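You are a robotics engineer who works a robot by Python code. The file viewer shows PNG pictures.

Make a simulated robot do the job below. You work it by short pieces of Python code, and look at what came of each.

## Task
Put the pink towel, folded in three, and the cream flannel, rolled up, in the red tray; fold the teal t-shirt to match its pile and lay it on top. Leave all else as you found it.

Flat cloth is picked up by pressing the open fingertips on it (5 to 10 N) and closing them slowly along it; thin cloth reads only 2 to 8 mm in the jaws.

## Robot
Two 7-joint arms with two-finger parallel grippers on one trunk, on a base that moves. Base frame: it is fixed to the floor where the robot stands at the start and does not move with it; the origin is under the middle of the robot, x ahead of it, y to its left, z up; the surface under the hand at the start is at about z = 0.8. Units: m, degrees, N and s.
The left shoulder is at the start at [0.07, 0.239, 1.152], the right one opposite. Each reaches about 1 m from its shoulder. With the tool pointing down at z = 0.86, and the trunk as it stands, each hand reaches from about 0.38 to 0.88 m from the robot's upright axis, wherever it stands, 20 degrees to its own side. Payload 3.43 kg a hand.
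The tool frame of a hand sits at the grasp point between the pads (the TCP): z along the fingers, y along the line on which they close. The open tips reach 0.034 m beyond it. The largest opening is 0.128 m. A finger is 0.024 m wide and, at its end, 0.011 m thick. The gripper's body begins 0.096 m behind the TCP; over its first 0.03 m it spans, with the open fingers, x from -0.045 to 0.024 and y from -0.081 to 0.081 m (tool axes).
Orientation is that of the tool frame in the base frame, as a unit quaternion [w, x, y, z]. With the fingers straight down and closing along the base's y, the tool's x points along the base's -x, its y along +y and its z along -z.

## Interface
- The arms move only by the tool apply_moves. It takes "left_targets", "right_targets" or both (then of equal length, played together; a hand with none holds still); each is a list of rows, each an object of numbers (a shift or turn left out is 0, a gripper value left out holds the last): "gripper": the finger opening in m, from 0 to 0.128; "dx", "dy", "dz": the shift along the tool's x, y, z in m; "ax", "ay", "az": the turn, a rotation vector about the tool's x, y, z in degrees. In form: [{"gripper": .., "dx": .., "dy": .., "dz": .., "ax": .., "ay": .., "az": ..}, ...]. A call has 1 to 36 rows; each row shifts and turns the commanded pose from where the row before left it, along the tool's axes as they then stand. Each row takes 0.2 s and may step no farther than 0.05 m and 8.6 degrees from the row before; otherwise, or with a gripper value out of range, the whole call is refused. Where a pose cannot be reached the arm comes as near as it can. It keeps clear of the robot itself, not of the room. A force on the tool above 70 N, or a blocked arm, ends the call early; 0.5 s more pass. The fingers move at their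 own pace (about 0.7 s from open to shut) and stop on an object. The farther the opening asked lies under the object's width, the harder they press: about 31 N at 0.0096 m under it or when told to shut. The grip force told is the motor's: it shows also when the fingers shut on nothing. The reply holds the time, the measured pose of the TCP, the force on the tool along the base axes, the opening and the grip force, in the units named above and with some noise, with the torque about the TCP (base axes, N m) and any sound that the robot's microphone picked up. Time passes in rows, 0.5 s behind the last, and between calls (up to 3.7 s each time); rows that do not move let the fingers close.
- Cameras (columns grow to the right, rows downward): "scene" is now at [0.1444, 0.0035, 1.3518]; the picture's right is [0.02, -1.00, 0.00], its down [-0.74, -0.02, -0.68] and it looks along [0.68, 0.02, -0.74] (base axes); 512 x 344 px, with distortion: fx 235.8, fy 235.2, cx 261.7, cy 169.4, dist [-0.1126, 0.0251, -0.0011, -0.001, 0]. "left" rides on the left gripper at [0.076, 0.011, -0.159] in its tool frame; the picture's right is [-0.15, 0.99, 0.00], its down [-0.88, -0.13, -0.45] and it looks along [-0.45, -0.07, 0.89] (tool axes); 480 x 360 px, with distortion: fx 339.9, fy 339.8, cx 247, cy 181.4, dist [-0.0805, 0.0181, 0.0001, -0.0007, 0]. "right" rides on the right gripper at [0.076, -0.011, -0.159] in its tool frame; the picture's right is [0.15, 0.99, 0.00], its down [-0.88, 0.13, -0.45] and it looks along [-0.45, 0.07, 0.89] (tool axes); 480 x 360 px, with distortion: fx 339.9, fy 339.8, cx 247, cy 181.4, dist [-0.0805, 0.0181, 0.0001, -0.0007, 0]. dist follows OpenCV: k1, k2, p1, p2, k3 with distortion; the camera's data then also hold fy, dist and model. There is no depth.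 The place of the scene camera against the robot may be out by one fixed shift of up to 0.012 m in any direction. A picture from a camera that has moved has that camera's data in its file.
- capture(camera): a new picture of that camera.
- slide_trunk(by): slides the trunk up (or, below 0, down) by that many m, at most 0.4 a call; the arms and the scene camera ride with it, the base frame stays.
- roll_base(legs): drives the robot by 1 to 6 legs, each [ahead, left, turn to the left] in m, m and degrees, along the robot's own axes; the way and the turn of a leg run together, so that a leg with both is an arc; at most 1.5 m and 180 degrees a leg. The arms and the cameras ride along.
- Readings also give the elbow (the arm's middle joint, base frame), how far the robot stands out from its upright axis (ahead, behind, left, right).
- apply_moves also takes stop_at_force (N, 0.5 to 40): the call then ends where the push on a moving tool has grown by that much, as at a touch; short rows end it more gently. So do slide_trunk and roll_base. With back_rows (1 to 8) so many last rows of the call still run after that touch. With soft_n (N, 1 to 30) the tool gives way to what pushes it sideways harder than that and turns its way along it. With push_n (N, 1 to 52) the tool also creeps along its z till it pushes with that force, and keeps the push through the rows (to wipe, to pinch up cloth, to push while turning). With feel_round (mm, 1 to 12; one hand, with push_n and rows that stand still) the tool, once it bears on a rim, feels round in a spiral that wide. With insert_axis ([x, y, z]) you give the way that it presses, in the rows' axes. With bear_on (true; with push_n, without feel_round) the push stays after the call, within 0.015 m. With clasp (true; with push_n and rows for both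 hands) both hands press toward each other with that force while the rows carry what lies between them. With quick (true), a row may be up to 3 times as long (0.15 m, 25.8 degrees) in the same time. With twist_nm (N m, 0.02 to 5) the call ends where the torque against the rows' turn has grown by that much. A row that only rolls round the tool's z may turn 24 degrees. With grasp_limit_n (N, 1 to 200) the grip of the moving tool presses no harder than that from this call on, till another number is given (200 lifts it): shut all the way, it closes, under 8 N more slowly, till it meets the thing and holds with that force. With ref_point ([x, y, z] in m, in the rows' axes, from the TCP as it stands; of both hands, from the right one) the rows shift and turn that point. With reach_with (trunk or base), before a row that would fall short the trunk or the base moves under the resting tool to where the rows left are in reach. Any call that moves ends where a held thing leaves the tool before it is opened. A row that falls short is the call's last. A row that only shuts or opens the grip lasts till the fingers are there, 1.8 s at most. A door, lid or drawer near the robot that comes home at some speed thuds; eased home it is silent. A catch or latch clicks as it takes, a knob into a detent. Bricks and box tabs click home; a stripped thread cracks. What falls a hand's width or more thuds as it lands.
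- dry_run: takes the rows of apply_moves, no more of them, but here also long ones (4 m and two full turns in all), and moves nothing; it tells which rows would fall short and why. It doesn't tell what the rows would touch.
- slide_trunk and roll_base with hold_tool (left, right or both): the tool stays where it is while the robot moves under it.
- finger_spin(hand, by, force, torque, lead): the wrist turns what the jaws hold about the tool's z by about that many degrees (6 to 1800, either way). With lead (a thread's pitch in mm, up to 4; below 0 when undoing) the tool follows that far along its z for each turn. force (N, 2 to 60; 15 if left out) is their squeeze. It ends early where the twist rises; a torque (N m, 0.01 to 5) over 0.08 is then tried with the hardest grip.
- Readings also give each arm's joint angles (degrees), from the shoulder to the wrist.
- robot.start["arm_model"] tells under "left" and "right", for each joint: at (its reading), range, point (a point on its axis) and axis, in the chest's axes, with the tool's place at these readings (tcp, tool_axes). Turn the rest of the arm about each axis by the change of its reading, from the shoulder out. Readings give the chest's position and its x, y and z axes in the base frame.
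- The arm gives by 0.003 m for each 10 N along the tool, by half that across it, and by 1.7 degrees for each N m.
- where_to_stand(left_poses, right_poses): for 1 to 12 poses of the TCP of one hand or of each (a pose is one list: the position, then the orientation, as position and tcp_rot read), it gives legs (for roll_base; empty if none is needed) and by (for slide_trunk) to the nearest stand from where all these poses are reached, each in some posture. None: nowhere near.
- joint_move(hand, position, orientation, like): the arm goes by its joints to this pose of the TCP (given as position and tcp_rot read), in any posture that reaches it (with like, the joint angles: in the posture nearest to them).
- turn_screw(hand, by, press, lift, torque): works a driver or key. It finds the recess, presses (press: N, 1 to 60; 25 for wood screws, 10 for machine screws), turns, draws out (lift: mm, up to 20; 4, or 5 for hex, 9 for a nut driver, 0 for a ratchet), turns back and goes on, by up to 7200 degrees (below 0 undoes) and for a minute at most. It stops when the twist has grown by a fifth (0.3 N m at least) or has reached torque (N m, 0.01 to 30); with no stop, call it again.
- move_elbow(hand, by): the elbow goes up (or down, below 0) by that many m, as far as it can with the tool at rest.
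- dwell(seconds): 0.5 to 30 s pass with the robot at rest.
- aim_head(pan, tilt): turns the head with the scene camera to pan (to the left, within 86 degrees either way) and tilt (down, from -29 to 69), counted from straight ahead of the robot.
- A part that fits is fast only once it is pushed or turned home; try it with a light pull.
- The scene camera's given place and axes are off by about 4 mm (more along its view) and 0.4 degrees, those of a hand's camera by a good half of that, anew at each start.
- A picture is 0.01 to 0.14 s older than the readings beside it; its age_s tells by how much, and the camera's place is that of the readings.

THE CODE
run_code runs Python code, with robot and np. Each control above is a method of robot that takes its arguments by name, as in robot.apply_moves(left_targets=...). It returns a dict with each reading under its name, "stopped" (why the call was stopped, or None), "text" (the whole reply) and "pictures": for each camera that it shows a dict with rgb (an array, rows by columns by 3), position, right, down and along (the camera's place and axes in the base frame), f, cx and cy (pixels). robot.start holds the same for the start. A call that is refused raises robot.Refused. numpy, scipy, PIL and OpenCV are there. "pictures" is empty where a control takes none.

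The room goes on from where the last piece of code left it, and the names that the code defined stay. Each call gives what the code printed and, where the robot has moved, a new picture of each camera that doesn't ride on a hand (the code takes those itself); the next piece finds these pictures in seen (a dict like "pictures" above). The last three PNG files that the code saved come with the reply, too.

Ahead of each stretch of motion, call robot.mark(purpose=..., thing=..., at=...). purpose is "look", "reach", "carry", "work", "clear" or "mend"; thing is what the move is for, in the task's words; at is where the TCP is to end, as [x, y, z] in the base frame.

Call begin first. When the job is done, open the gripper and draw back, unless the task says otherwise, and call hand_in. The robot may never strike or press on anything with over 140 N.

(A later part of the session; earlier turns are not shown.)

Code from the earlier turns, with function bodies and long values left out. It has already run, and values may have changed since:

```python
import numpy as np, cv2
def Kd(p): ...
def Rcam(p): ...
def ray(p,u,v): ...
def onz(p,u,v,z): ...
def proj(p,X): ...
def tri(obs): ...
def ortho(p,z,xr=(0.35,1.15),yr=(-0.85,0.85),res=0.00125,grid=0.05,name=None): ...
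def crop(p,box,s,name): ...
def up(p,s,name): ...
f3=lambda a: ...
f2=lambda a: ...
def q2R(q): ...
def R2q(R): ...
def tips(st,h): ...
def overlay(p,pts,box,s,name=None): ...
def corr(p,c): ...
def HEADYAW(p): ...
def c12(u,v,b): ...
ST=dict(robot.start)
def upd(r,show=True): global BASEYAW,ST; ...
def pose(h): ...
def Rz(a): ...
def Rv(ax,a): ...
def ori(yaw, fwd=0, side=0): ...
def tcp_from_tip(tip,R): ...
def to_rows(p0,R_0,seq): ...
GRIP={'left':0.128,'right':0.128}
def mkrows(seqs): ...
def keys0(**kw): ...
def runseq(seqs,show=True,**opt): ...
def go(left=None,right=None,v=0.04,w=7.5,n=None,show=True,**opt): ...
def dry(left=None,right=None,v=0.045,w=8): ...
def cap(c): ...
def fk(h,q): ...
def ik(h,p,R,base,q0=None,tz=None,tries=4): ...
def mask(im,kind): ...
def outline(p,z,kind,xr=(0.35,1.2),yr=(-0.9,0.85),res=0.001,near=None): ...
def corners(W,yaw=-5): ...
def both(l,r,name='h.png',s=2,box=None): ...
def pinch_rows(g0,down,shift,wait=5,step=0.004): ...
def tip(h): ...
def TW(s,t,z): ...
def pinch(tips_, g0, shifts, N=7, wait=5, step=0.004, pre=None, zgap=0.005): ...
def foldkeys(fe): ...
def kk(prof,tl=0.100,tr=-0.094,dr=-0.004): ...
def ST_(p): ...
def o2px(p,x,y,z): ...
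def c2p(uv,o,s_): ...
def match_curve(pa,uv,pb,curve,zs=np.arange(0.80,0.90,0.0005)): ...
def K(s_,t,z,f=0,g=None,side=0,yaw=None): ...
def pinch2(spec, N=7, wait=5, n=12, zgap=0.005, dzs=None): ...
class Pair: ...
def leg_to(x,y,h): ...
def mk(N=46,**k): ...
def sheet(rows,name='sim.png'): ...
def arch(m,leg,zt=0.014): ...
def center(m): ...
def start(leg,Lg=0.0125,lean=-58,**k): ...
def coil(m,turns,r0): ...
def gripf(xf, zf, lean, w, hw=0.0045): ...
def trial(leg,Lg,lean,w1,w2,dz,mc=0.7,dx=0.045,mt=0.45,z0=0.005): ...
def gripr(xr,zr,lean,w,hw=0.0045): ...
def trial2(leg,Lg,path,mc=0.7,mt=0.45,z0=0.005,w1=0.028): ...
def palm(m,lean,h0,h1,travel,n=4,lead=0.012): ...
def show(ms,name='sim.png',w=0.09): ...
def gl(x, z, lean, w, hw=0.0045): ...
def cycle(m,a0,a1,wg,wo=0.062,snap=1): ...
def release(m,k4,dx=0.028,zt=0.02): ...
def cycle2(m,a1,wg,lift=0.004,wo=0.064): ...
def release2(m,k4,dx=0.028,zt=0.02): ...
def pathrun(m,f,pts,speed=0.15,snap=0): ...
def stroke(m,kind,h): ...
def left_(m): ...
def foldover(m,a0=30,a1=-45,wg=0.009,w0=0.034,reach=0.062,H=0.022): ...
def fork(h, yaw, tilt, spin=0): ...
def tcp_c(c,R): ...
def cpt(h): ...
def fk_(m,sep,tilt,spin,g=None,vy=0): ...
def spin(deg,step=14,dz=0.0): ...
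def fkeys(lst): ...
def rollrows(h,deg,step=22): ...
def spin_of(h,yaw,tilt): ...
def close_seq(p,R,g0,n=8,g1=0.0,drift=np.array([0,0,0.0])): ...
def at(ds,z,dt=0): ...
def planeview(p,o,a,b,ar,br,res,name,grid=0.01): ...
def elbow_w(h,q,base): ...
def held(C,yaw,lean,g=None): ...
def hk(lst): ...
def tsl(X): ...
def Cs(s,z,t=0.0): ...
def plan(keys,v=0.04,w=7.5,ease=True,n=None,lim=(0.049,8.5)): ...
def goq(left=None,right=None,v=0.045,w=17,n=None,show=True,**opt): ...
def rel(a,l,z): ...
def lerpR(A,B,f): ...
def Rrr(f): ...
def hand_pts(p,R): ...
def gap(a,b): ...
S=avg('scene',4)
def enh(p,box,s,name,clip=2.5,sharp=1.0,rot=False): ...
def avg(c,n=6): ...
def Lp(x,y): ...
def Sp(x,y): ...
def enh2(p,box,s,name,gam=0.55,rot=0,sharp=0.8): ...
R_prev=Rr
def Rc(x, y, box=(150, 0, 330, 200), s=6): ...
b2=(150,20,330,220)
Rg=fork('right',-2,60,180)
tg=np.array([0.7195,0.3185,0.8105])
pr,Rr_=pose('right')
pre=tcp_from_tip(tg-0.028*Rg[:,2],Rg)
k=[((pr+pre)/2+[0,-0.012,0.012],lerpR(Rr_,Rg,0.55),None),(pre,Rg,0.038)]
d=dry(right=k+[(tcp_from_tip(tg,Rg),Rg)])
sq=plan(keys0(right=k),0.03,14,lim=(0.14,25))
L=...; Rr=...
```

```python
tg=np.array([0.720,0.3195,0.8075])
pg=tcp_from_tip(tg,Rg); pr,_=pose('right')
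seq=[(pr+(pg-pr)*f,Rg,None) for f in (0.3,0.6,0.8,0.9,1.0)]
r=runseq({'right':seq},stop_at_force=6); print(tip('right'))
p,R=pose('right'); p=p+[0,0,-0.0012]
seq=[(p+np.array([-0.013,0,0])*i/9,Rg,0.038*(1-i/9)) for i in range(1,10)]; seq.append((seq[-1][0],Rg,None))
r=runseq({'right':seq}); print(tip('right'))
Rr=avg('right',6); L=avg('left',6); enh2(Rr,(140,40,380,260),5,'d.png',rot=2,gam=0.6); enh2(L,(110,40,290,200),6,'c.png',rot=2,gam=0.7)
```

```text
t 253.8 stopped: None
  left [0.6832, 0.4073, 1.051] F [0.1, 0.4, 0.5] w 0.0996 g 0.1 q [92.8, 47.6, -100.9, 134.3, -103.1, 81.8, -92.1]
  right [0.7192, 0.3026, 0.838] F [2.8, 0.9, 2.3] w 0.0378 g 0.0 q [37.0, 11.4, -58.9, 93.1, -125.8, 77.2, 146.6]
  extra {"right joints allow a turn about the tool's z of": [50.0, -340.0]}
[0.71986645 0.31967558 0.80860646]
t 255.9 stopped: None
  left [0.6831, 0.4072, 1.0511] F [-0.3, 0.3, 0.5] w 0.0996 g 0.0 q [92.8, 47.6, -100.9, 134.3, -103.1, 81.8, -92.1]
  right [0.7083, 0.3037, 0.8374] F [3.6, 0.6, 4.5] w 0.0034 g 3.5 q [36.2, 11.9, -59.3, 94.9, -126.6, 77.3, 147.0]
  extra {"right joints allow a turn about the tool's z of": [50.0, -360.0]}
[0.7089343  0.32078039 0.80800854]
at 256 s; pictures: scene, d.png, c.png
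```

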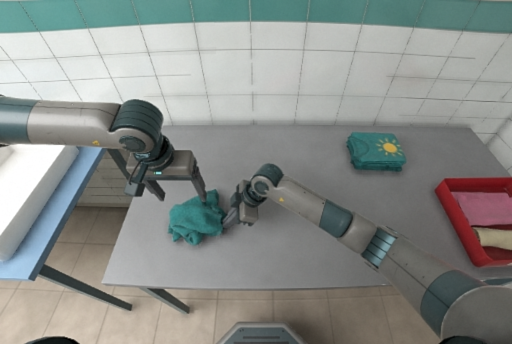

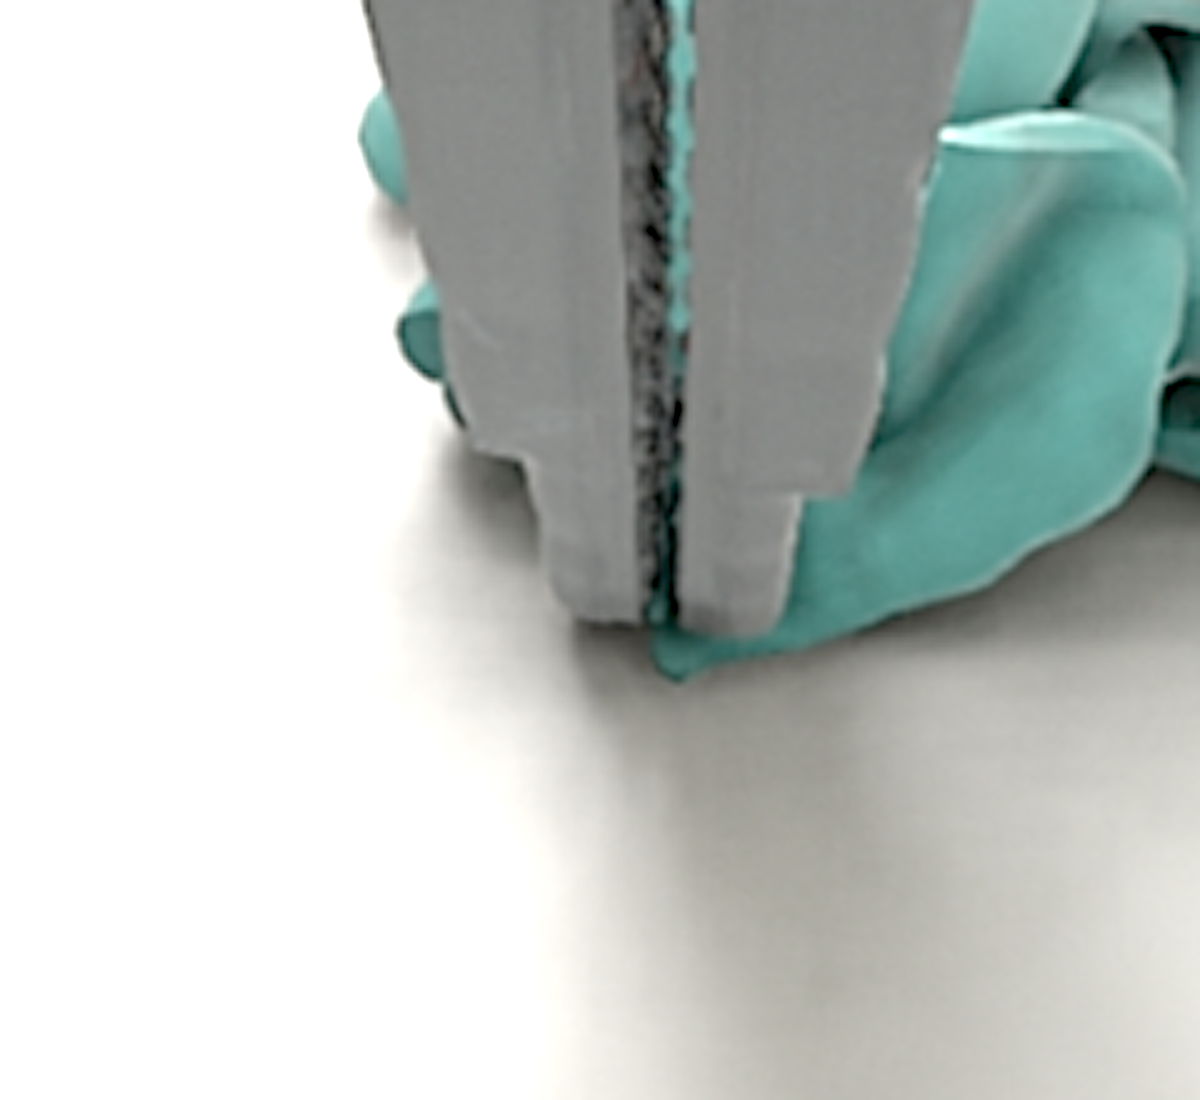

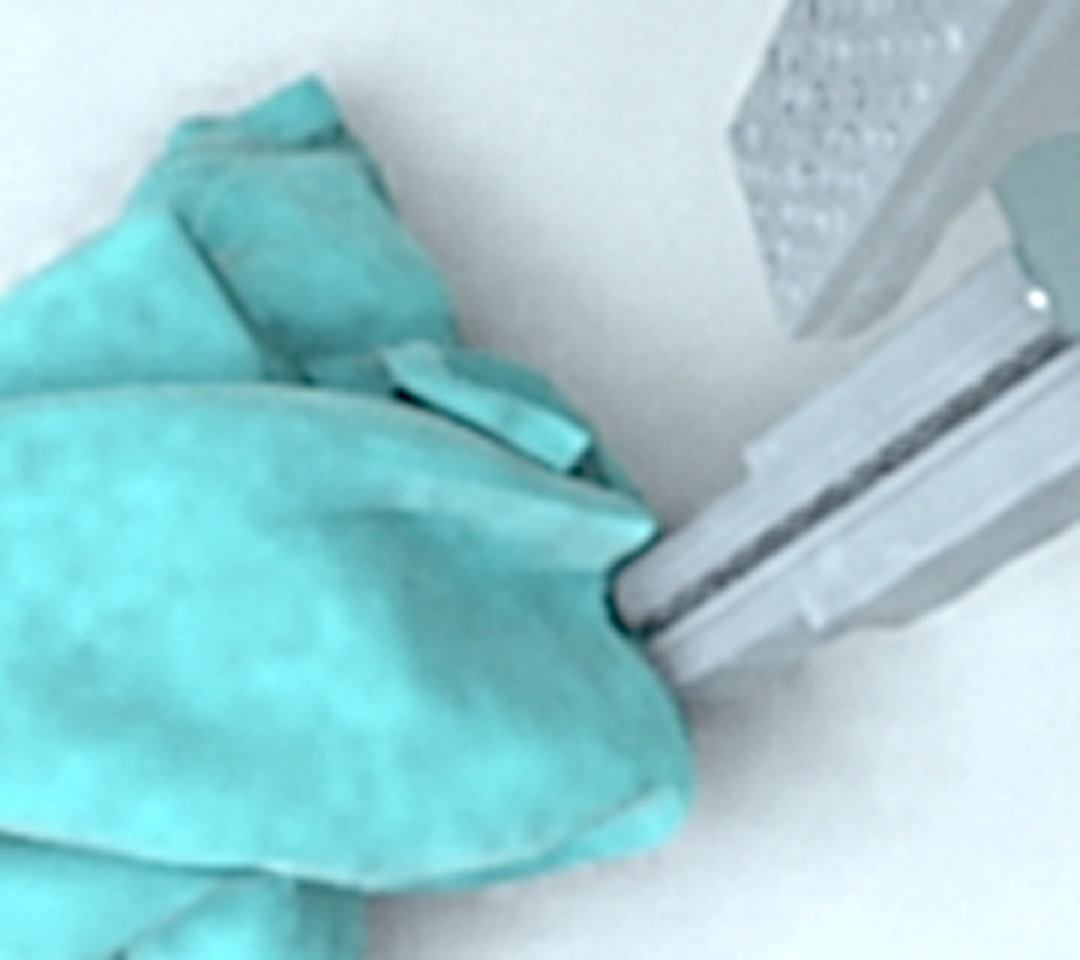

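```python
print(ST['right_width'],ST['right_finger_force'],GRIP)
r=cap('right'); print(ST['right_width'],ST['right_finger_force'],ST['clock'])
b=ST['robot x, y, heading']
for tz in (1.32,1.45):
  for z in (1.30,1.40):
    for (yaw,tilt,sp) in [(-6,60,180),(-6,60,90),(-6,45,0),(-6,20,0),(-30,30,0),(-6,20,180)]:
        R=fork('right',yaw,tilt,sp); p=rel(0.52,-0.05,z)
        e,q=ik('right',tcp_from_tip(p,R),R,b,None,tz,tries=2); print(tz,z,(yaw,tilt,sp),e,q)
```

```text
0.0034 3.5 {'left': 0.1, 'right': 0.0}
0.0034 3.5 255.9
1.32 1.3 (-6, 60, 180) 0.0 [ 98.  37. -65. 109. -66.  86. 169.]
1.32 1.3 (-6, 60, 90) 0.0 [ 79.  22. -34. 109. -79. 112.  87.]
1.32 1.3 (-6, 45, 0) 0.0 [ 68.  22. -22. 113. -81. 107.  -6.]
1.32 1.3 (-6, 20, 0) 0.0 [ 50.  20.  -7. 118. -80.  94. -15.]
1.32 1.3 (-30, 30, 0) 0.0 [ 64.  39. -30. 133. -95.  78.  17.]
1.32 1.3 (-6, 20, 180) 0.0 [ 54.  32. -19. 118. -74.  79. 162.]
1.32 1.4 (-6, 60, 180) 0.0 [106.  32. -61.  99. -60.  94. 169.]
1.32 1.4 (-6, 60, 90) 0.0 [ 93.  22. -38.  99. -71. 112.  87.]
1.32 1.4 (-6, 45, 0) 0.0 [ 80.  18. -20. 104. -76. 112.  -1.]
1.32 1.4 (-6, 20, 0) 0.0 [ 64.  17.  -6. 112. -78.  98.  -6.]
1.32 1.4 (-30, 30, 0) 0.0 [ 76.  31. -24. 126. -89.  90.  21.]
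1.32 1.4 (-6, 20, 180) 0.0 [ 68.  32. -22. 112. -69.  80. 169.]
1.45 1.3 (-6, 60, 180) 0.0 [ 79.  38. -61. 117. -81.  85. 169.]
1.45 1.3 (-6, 60, 90) 0.0 [ 66.  28. -40. 117. -88. 103.  81.]
1.45 1.3 (-6, 45, 0) 0.0 [ 54.  30. -30. 119. -87.  95. -16.]
1.45 1.3 (-6, 20, 0) 0.0 [ 36.  30. -17. 118. -80.  80. -32.]
1.45 1.3 (-30, 30, 0) 0.0 [  56.   51.  -49.  137. -107.   55.   12.]
1.45 1.3 (-6, 20, 180) 0.0 [ 37.  33. -20. 118. -78.  76. 148.]
1.45 1.4 (-6, 60, 180) 0.0 [ 95.  37. -66. 112. -69.  84. 169.]
1.45 1.4 (-6, 60, 90) 0.0 [ 75.  23. -35. 112. -81. 111.  86.]
1.45 1.4 (-6, 45, 0) 0.0 [ 65.  24. -23. 115. -82. 105.  -8.]
1.45 1.4 (-6, 20, 0) 0.0 [ 47.  21.  -8. 118. -80.  93. -18.]
1.45 1.4 (-30, 30, 0) 0.0 [ 61.  42. -33. 135. -97.  73.  16.]
1.45 1.4 (-6, 20, 180) 0.0 [ 50.  34. -22. 118. -74.  76. 158.]
at 256 s; pictures: none, as the robot has not moved
```

```python
def T(t,R,g=None): return (tcp_from_tip(np.array(t,float),R),R,g)
pl,Rl=pose('left'); RLe=fork('left',-6,12,0)
kr=[T([0.709,0.295,0.85],fork('right',-2,60,178)),T([0.712,0.265,0.97],fork('right',-3,57,140)),T([0.718,0.24,1.18],fork('right',-5,50,68)),T([0.72,0.22,1.39],fork('right',-6,45,0))]
kl=[(pl+[0,0.02,0.015],lerpR(Rl,RLe,0.08),None),(pl+[0.005,0.07,0.07],lerpR(Rl,RLe,0.35),None),T([0.71,0.48,1.15],lerpR(Rl,RLe,0.75)),T([0.72,0.47,1.19],RLe,0.06)]
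d=dry(left=kl,right=kr)
sq=plan(keys0(left=kl,right=kr),0.035,10,lim=(0.14,25)); print(len(sq['left']),min(gap(a,b) for a,b in zip(sq['left'],sq['right'])))
if 'every row' in d['text']:
    robot.mark(purpose='work',thing='teal t-shirt',at=[float(v) for v in kr[-1][0]])
    r=runseq(sq,quick=True)
    S=avg('scene',3); L=avg('left',3); Rr=avg('right',3); both(L,Rr)
    enh2(S,(190,0,350,230),5,'c.png',gam=0.8)
```

```text
24 rows: every row is in reach
21 0.1230745591824601
t 261.3 stopped: None
  left [0.7228, 0.5003, 1.1967] F [0.1, 1.1, 1.3] w 0.0596 g 0.1 q [79.5, 78.6, -89.7, 105.5, -13.5, 61.5, -93.9]
  right [0.7181, 0.1966, 1.4128] F [3.9, 1.7, 0.9] w 0.0032 g 3.2 q [85.3, 21.1, -36.8, 104.3, -76.2, 96.1, -2.4]
  extra {"left joints allow a turn about the tool's z of": [80.0, -280.0], "right joints allow a turn about the tool's z of": [180.0, -170.0]}
at 263 s; pictures: scene, h.png, c.png
```

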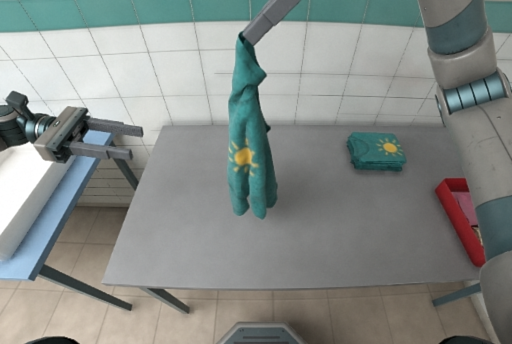

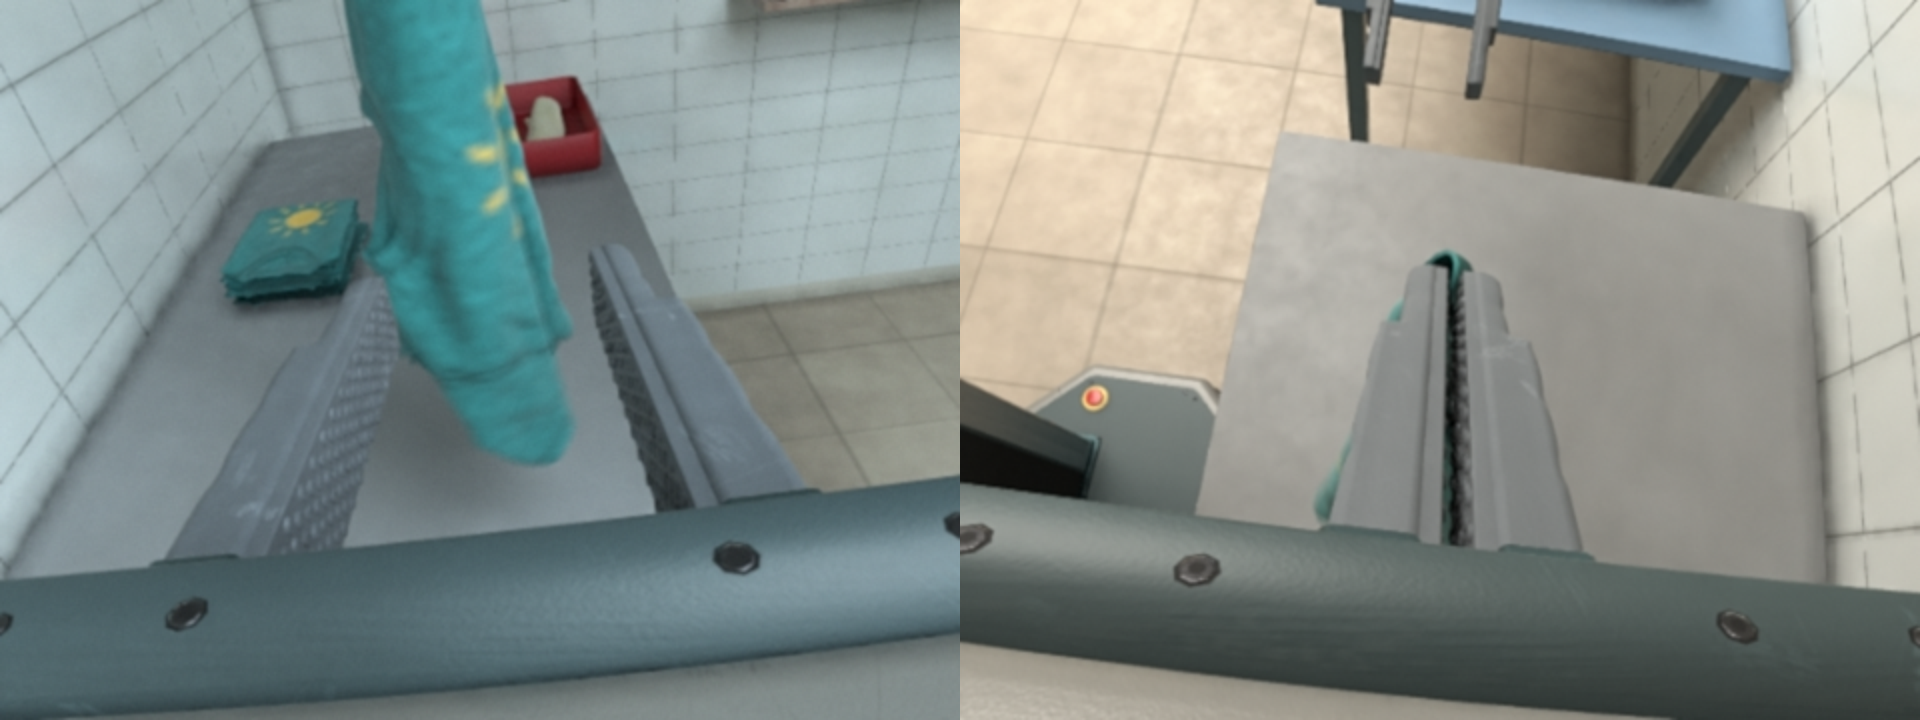

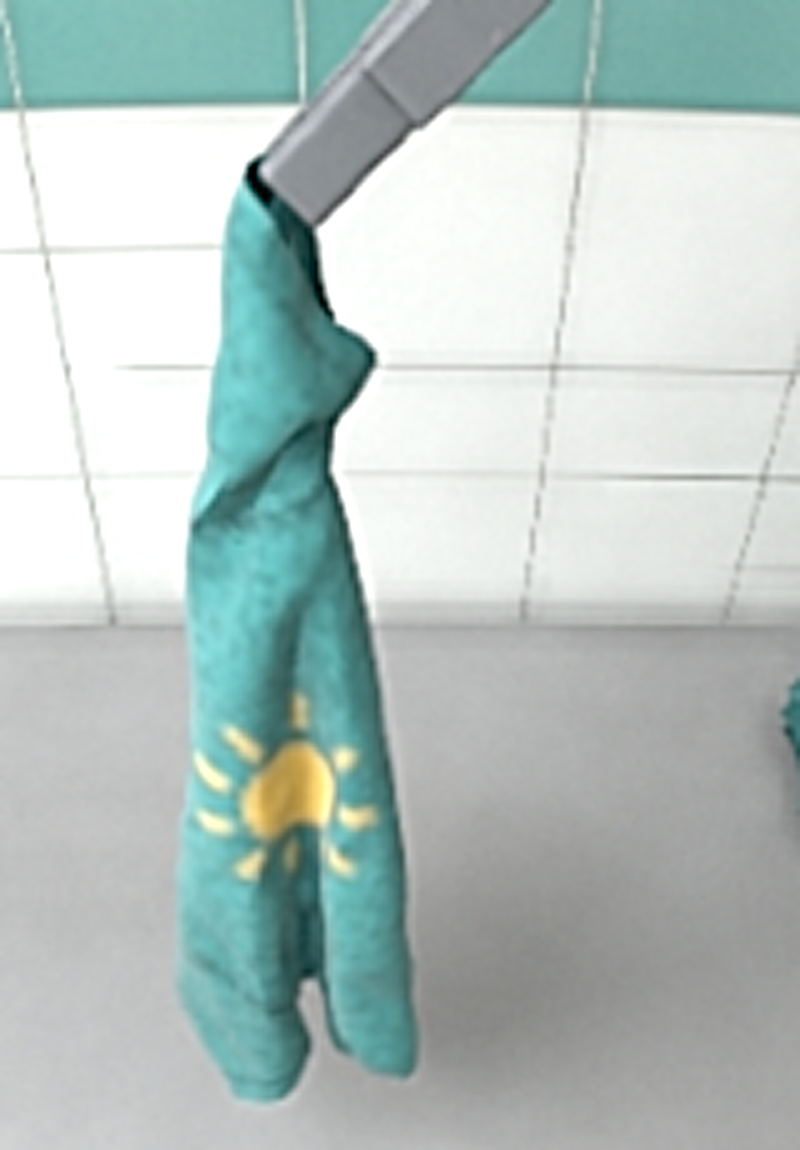

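```python
S=avg('scene',8); L=avg('left',8)
enh2(S,(200,20,310,230),6,'c.png',gam=0.8); enh2(L,(130,0,330,250),5,'d.png',gam=0.9)
print(ST['clock'],ST['right_width'],ST['right_finger_force'])
```

```text
261.3 0.0032 3.2
at 266 s; pictures: c.png, d.png
```

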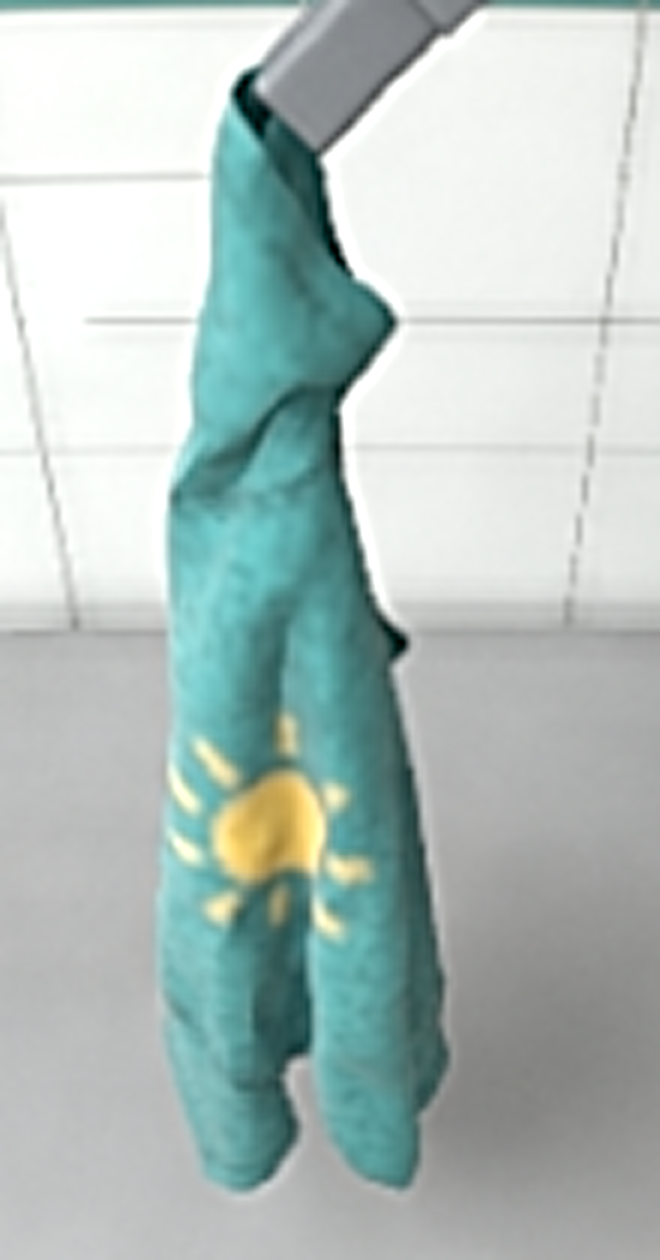

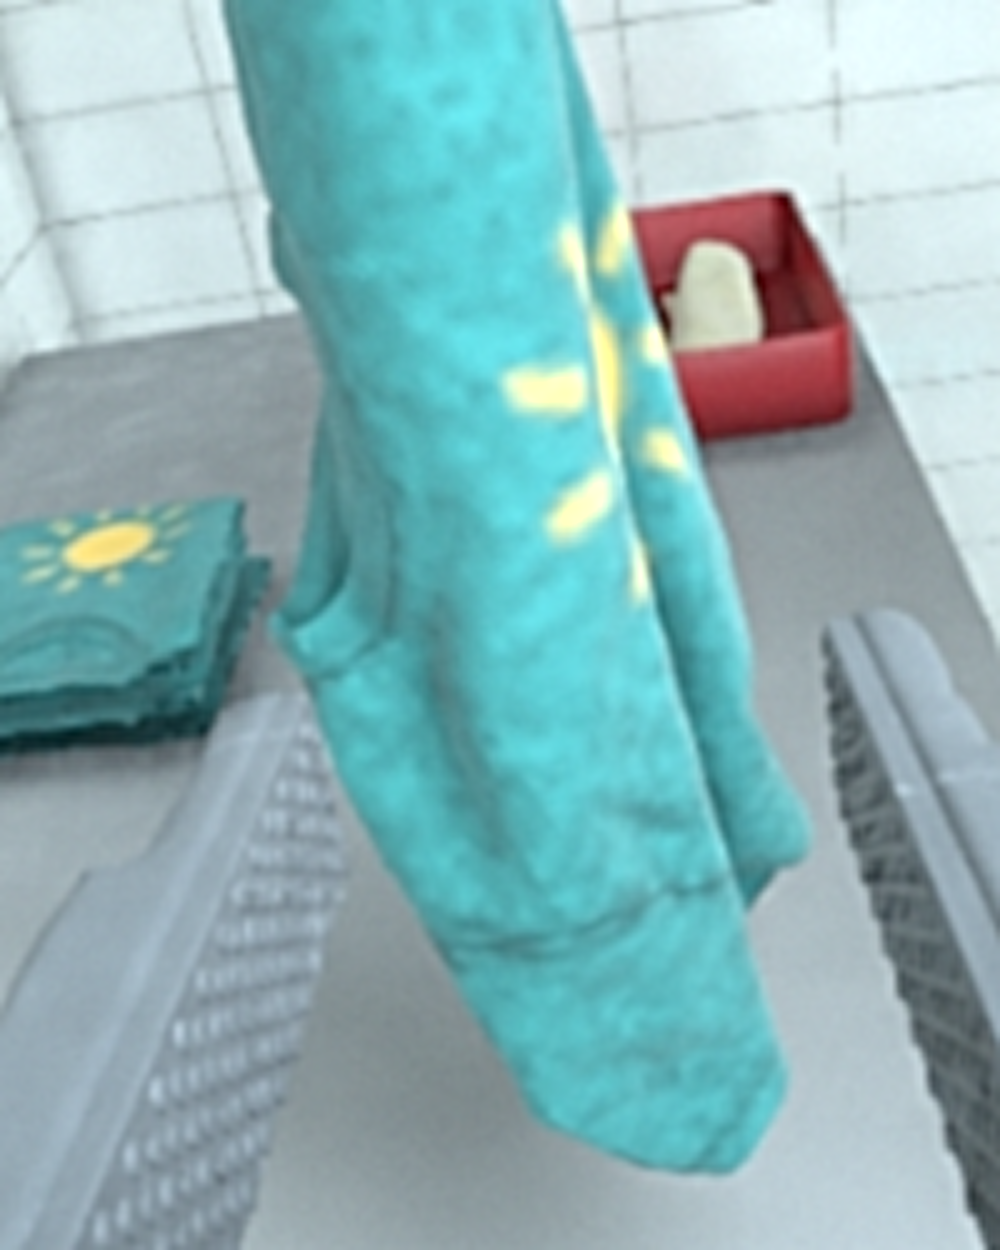

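```python
def px(box,s): return lambda x,y:(box[0]+(x+0.5)/s-0.5,box[1]+(y+0.5)/s-0.5)
fs=px((200,20),6); fl=px((130,0),5)
for nm,a,b in [('sun',(270,830),(605,370)),('ray1',(187,850),(575,510)),('ray2',(185,790),(545,390)),('sleeve low',(240,1190),(730,1170)),('right lobe',(405,1187),(800,850)),('bump',(405,645),(275,240)),('armhole near',(265,1095),(725,882)),('armhole top',(168,1010),(450,945))]:
    print(nm,tri([(S,*fs(*a)),(L,*fl(*b))]))
for nm,b in [('collar',(275,620)),('collar seam',(305,680)),('armhole top',(450,945)),('sleeve top',(535,1115))]:
    rl=ray(L,*fl(*b)); o=np.array(L['position'])
    print(nm,[np.round(o+rl*(y-o[1])/rl[1],3) for y in (0.25,0.27,0.29)])
```

```text
sun (array([0.68853999, 0.23873127, 1.1465024 ]), [array([ 0.1, -0.4]), array([0.7, 0.5])])
ray1 (array([0.70238814, 0.27050487, 1.12561535]), [array([ 0.2, -0.9]), array([1.5, 1. ])])
ray2 (array([0.70491399, 0.26846405, 1.15542804]), [array([ 0.2, -0.8]), array([1.4, 1. ])])
sleeve low (array([0.68565175, 0.26742971, 0.88454217]), [array([ 0.3, -0.6]), array([1. , 0.5])])
right lobe (array([0.64136143, 0.19061124, 0.95068414]), [array([ 0., -0.]), array([0.1, 0. ])])
bump (array([0.7621094 , 0.17990418, 1.17253529]), [array([ 0.2, -1.9]), array([2.7, 2.3])])
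armhole near (array([0.67456182, 0.24968002, 0.98956735]), [array([ 0.2, -0.6]), array([1. , 0.5])])
armhole top (array([0.74098822, 0.28511237, 0.99939982]), [array([ 2.2, -7.1]), array([13.4,  7.2])])
collar [array([0.782, 0.25 , 1.103]), array([0.78 , 0.27 , 1.114]), array([0.777, 0.29 , 1.124])]
collar seam [array([0.779, 0.25 , 1.085]), array([0.776, 0.27 , 1.096]), array([0.774, 0.29 , 1.107])]
armhole top [array([0.759, 0.25 , 0.988]), array([0.758, 0.27 , 1.004]), array([0.756, 0.29 , 1.02 ])]
sleeve top [array([0.746, 0.25 , 0.911]), array([0.745, 0.27 , 0.932]), array([0.744, 0.29 , 0.952])]
at 266 s; pictures: none, as the robot has not moved
```

```python
b=ST['robot x, y, heading']
for yaw in (-45,-60,-75):
    for tilt in (0,15,30):
        R=fork('left',yaw,tilt,0); t=np.array([0.755,0.262,1.0])+0.03*R[:,2]
        e,q=ik('left',tcp_from_tip(t,R),R,b,None,tries=1); print(yaw,tilt,e,q,np.round(elbow_w('left',q,b)[[3,5]],2).tolist())
```

```text
-45 0 0.0 [  64.   26.  -92.   55.  -15.   95. -114.] [[0.66, 0.6, 1.15], [0.92, 0.44, 1.01]]
-45 15 0.0 [  70.   30.  -96.   66.  -24.   84. -110.] [[0.67, 0.63, 1.19], [0.91, 0.43, 1.06]]
-45 30 0.0 [  78.   32. -101.   76.  -33.   74. -103.] [[0.68, 0.64, 1.24], [0.9, 0.41, 1.13]]
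-60 0 4.1 [  73.   13. -120.   39.   -0.  112. -127.] [[0.69, 0.51, 1.19], [0.95, 0.38, 1.01]]
-60 15 0.0 [  72.   20.  -98.   52.  -27.  102. -117.] [[0.69, 0.56, 1.2], [0.95, 0.38, 1.07]]
-60 30 0.0 [  78.   24. -102.   65.  -35.   89. -112.] [[0.69, 0.58, 1.24], [0.93, 0.37, 1.12]]
-75 0 34.0 [  79.   10. -131.   42.   -0.  112. -134.] [[0.7, 0.49, 1.23], [0.95, 0.36, 1.04]]
-75 15 5.1 [  83.    4. -141.   39.   -0.  112. -141.] [[0.71, 0.45, 1.25], [0.96, 0.32, 1.07]]
-75 30 0.0 [  79.   16. -104.   54.  -38.  103. -122.] [[0.7, 0.53, 1.24], [0.95, 0.32, 1.13]]
at 266 s; pictures: none, as the robot has not moved
```

```python
L_prev=L
Rg=fork('left',-55,14,0); E=np.array([0.758,0.262,1.0])
pl,Rl=pose('left')
kl=[T([0.79,0.385,1.09],lerpR(Rl,Rg,0.6)),T(E-0.065*Rg[:,2],Rg,0.056)]
d=dry(left=kl+[T(E+0.03*Rg[:,2],Rg)])
if 'every row' in d['text']:
    robot.mark(purpose='reach',thing='teal t-shirt',at=[float(v) for v in E])
    r=go(left=kl)
    L=avg('left',6); enh2(L,(100,0,400,280),4,'d.png',gam=0.9)
```

```text
10 rows: left hand would fall short: row 8 (row 8: joint 6 at its end (1 is at the shoulder); short by 0.028 m and 3.0 degrees; another posture of the arm reaches the last pose; with reach_with the robot looks for a place from which the rows are in reach)
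at 266 s; pictures: scene
```

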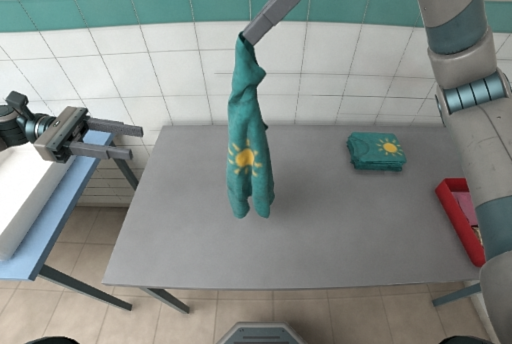

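```python
Rg=fork('left',-45,18,0)
kl=[T([0.775,0.39,1.09],lerpR(Rl,Rg,0.6)),T(E-0.06*Rg[:,2]+[0.005,-0.005,0],Rg,0.06)]
d=dry(left=kl+[T(E+0.03*Rg[:,2],Rg)])
if 'every row' in d['text']:
    robot.mark(purpose='reach',thing='teal t-shirt',at=[float(v) for v in E])
    r=go(left=kl)
    L=avg('left',6); enh2(L,(100,0,400,280),4,'d.png',gam=0.9)
```

```text
9 rows: every row is in reach
t 268.5 stopped: None
  left [0.8275, 0.3207, 1.0291] F [0.6, 0.6, 0.4] w 0.0596 g 0.1 q [74.7, 26.5, -96.3, 48.5, -24.5, 98.1, -113.2]
  right [0.7177, 0.1952, 1.4124] F [4.3, 1.7, 1.1] w 0.0032 g 3.3 q [85.3, 21.2, -36.8, 104.7, -76.2, 96.1, -2.1]
  extra {"left joints allow a turn about the tool's z of": [70.0, -300.0]}
at 269 s; pictures: scene, d.png
```

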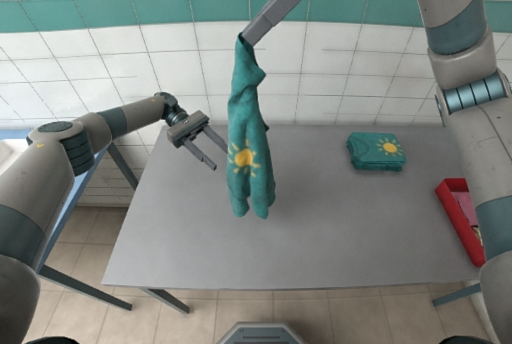

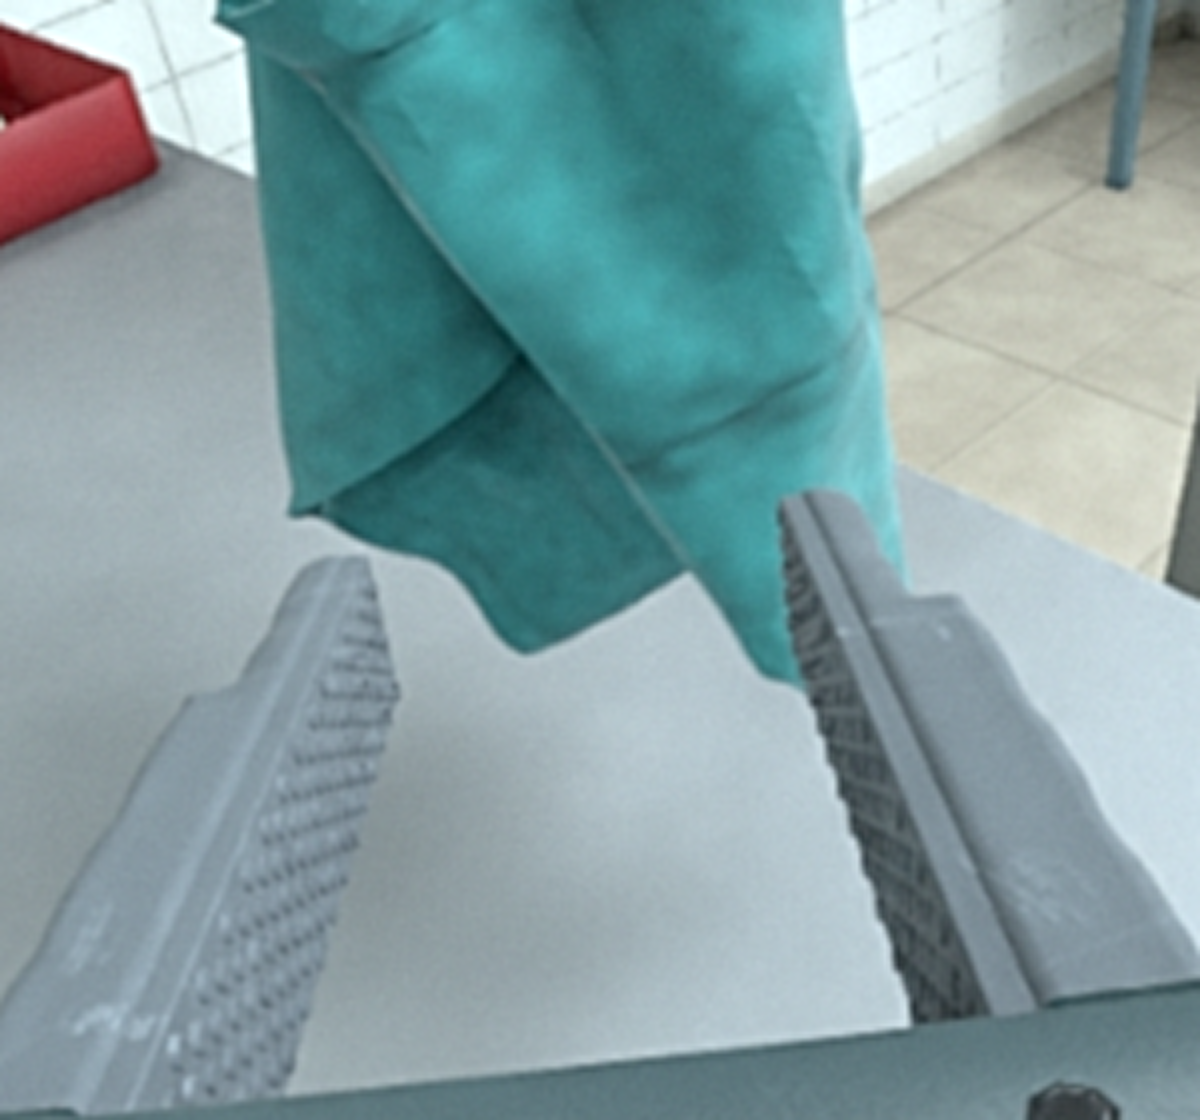

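```python
f2_=px((100,0),4)
PT={}
for nm,a,b_ in [('armhole top',(628,468),(448,943)),('collar seam',(312,78),(305,680)),('collar tip',(217,18),(272,622)),('sleeve top',(762,678),(535,1115)),('armhole mid',(865,320),(640,905))]:
    X,e=tri([(L,*f2_(*a)),(L_prev,*fl(*b_))]); PT[nm]=X; print(nm,np.round(X,3),e)
print(np.linalg.norm(PT['armhole top']-PT['collar seam']),np.linalg.norm(PT['armhole top']-PT['sleeve top']),np.linalg.norm(PT['armhole top']-PT['collar tip']))
```

```text
armhole top [0.758 0.263 1.001] [array([0.7, 1.3]), array([-0. , -0.8])]
collar seam [0.782 0.231 1.077] [array([3.3, 4.2]), array([-0.9, -2.2])]
collar tip [0.788 0.217 1.088] [array([2.3, 2.7]), array([-0.6, -1.4])]
sleeve top [0.744 0.281 0.944] [array([0.4, 0.8]), array([ 0.1, -0.6])]
armhole mid [0.704 0.279 1.012] [array([-0.4, -0.8]), array([0.1, 0.5])]
0.08634934856967538 0.061617798592547054 0.1030955392328091
at 269 s; pictures: none, as the robot has not moved
```

```python
Rg2=fork('left',-55,14,0); c_=Rg2[:,1]; print(c_)
tg=np.array([0.738,0.249,1.010])
kl=[T(tg-0.04*Rg2[:,2]+[0,-0.002,0],lerpR(Rg,Rg2,0.35),0.054),T(tg,Rg2,0.04)]
d=dry(left=kl)
if 'every row' in d['text']:
    sq=plan(keys0(left=kl),0.022,5)
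    p_=sq['left'][-1][0]
    sq['left']+=[(p_+0.003*i*c_+0.0015*i*Rg2[:,2],Rg2,g) for i,g in zip((1,2,3),(0.026,0.012,0.0))]; sq['left'].append((sq['left'][-1][0],Rg2,None))
    r=runseq(sq)
    L=avg('left',3); enh2(L,(100,0,400,280),4,'d.png',gam=0.9)
```

```text
[-5.73576436e-01  8.19152044e-01 -2.15448931e-16]
2 rows: every row is in reach
t 271.2 stopped: None
  left [0.7562, 0.2728, 1.0166] F [0.4, 0.8, 0.3] w 0.0022 g 30.9 q [72.4, 24.5, -97.5, 58.7, -24.3, 96.2, -113.4]
  right [0.7177, 0.1951, 1.4123] F [3.5, 1.5, 1.3] w 0.0032 g 3.4 q [85.2, 21.2, -36.8, 104.8, -76.3, 96.0, -2.1]
  extra {"left joints allow a turn about the tool's z of": [70.0, -310.0]}
at 272 s; pictures: scene, d.png
```

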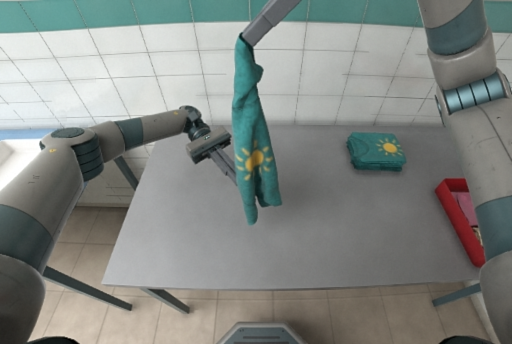

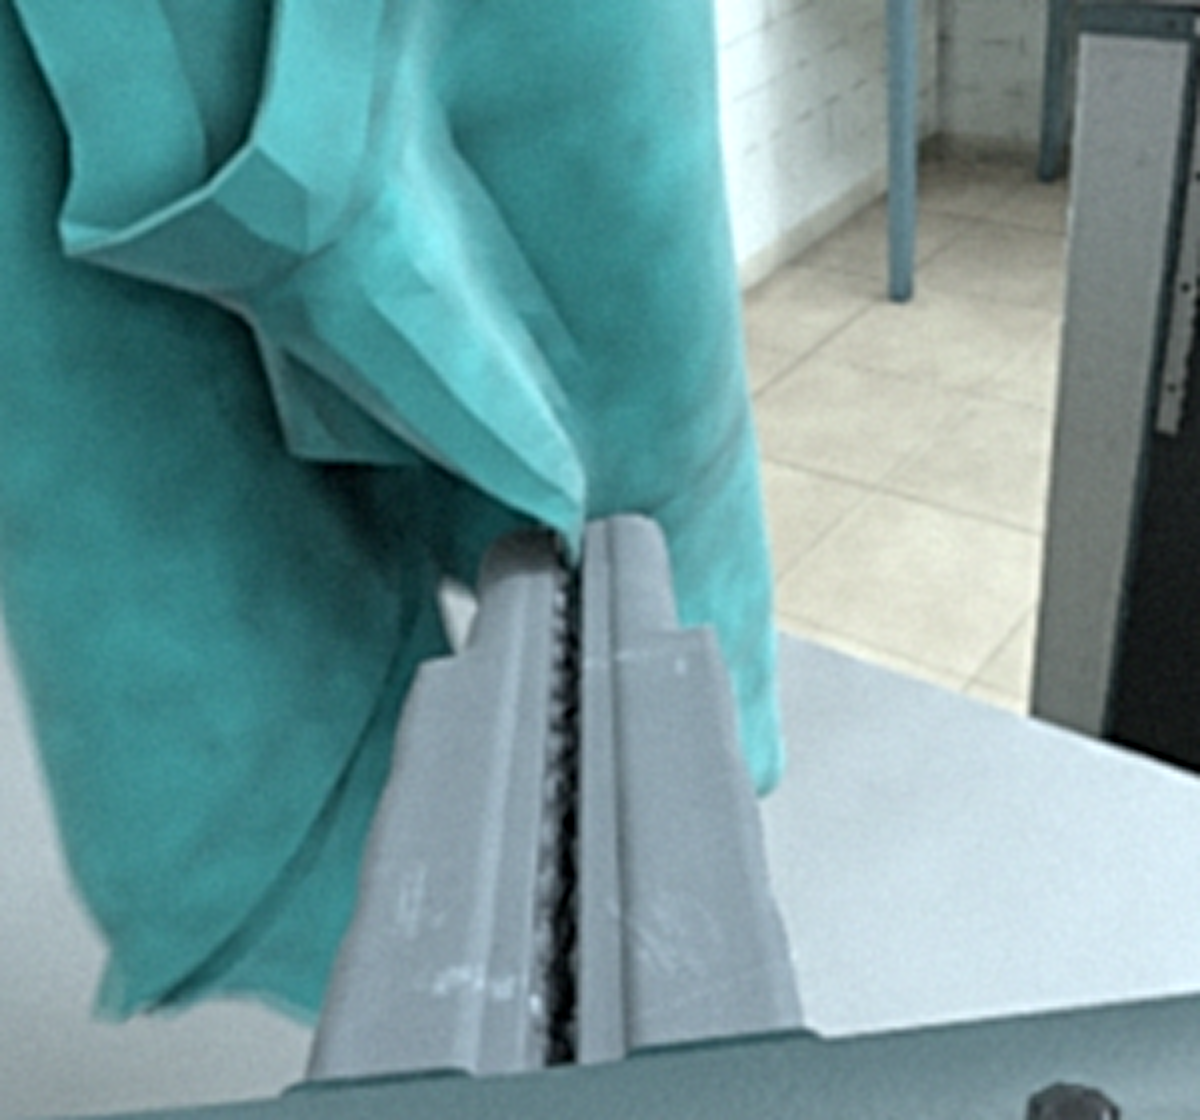

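```python
tl,tr_=tip('left'),tip('right'); print(tl,tr_,np.linalg.norm(tl-tr_))
pl,Rl=pose('left'); pr,Rr_=pose('right')
YS=-6.0; sx=Rz(YS)@[1,0,0]; sy=Rz(YS)@[0,1,0]
M0=(tl+tr_)/2; M1=np.array([0.78,0.20,1.29]); d0=(tl-tr_)/np.linalg.norm(tl-tr_)
RL1=fork('left',YS,55,0); RR1=fork('right',YS,45,0)
kl=[];kr=[]
for f in (0.25,0.5,0.75,1.0):
    d_=d0*np.sin((1-f)*np.arccos(d0@sy))+sy*np.sin(f*np.arccos(d0@sy)); d_/=np.linalg.norm(d_)
    M=M0+(M1-M0)*f; w_=[0.365,0.355,0.36,0.368][int(f*4)-1]
    kl.append(T(M+d_*w_/2,lerpR(Rl,RL1,f))); kr.append(T(M-d_*w_/2,lerpR(Rr_,RR1,f)))
d=dry(left=kl,right=kr)
if 'every row' in d['text']:
    robot.mark(purpose='work',thing='teal t-shirt',at=[float(v) for v in kl[-1][0]])
    r=go(left=kl,right=kr,v=0.03,w=6)
```

```text
[0.72915116 0.25393273 1.00833038] [0.72008872 0.21889104 1.38812811] 0.38151849462717946
8 rows: every row is in reach
t 277.8 stopped: None
  left [0.7994, 0.4028, 1.3179] F [-0.1, 0.0, 0.6] w 0.0022 g 31.1 q [120.8, 52.4, -105.4, 98.5, -45.5, 71.8, -47.7]
  right [0.7588, -0.0061, 1.3141] F [4.0, 2.4, 1.8] w 0.0032 g 3.4 q [71.4, 41.6, -31.9, 98.5, -70.6, 99.4, -30.2]
  extra {"left joints allow a turn about the tool's z of": [130.0, -240.0], "right joints allow a turn about the tool's z of": [210.0, -140.0]}
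at 278 s; pictures: scene
```

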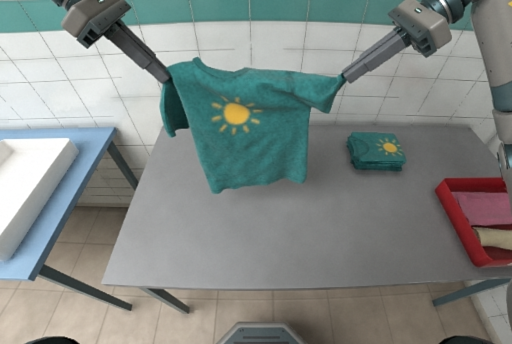

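```python
S=avg('scene',8); L=avg('left',4); Rr=avg('right',4)
enh2(S,(145,40,365,205),6,'c.png',gam=0.8); both(L,Rr)
tl,tr_=tip('left'),tip('right'); M=(tl+tr_)/2
planeview(S,np.array([M[0],M[1],0]),-sy,np.array([0,0,1.]),(-0.27,0.25),(0.82,1.36),0.0005,'e.png',grid=0.02)
```

```text
at 278 s; pictures: c.png, h.png, e.png
```

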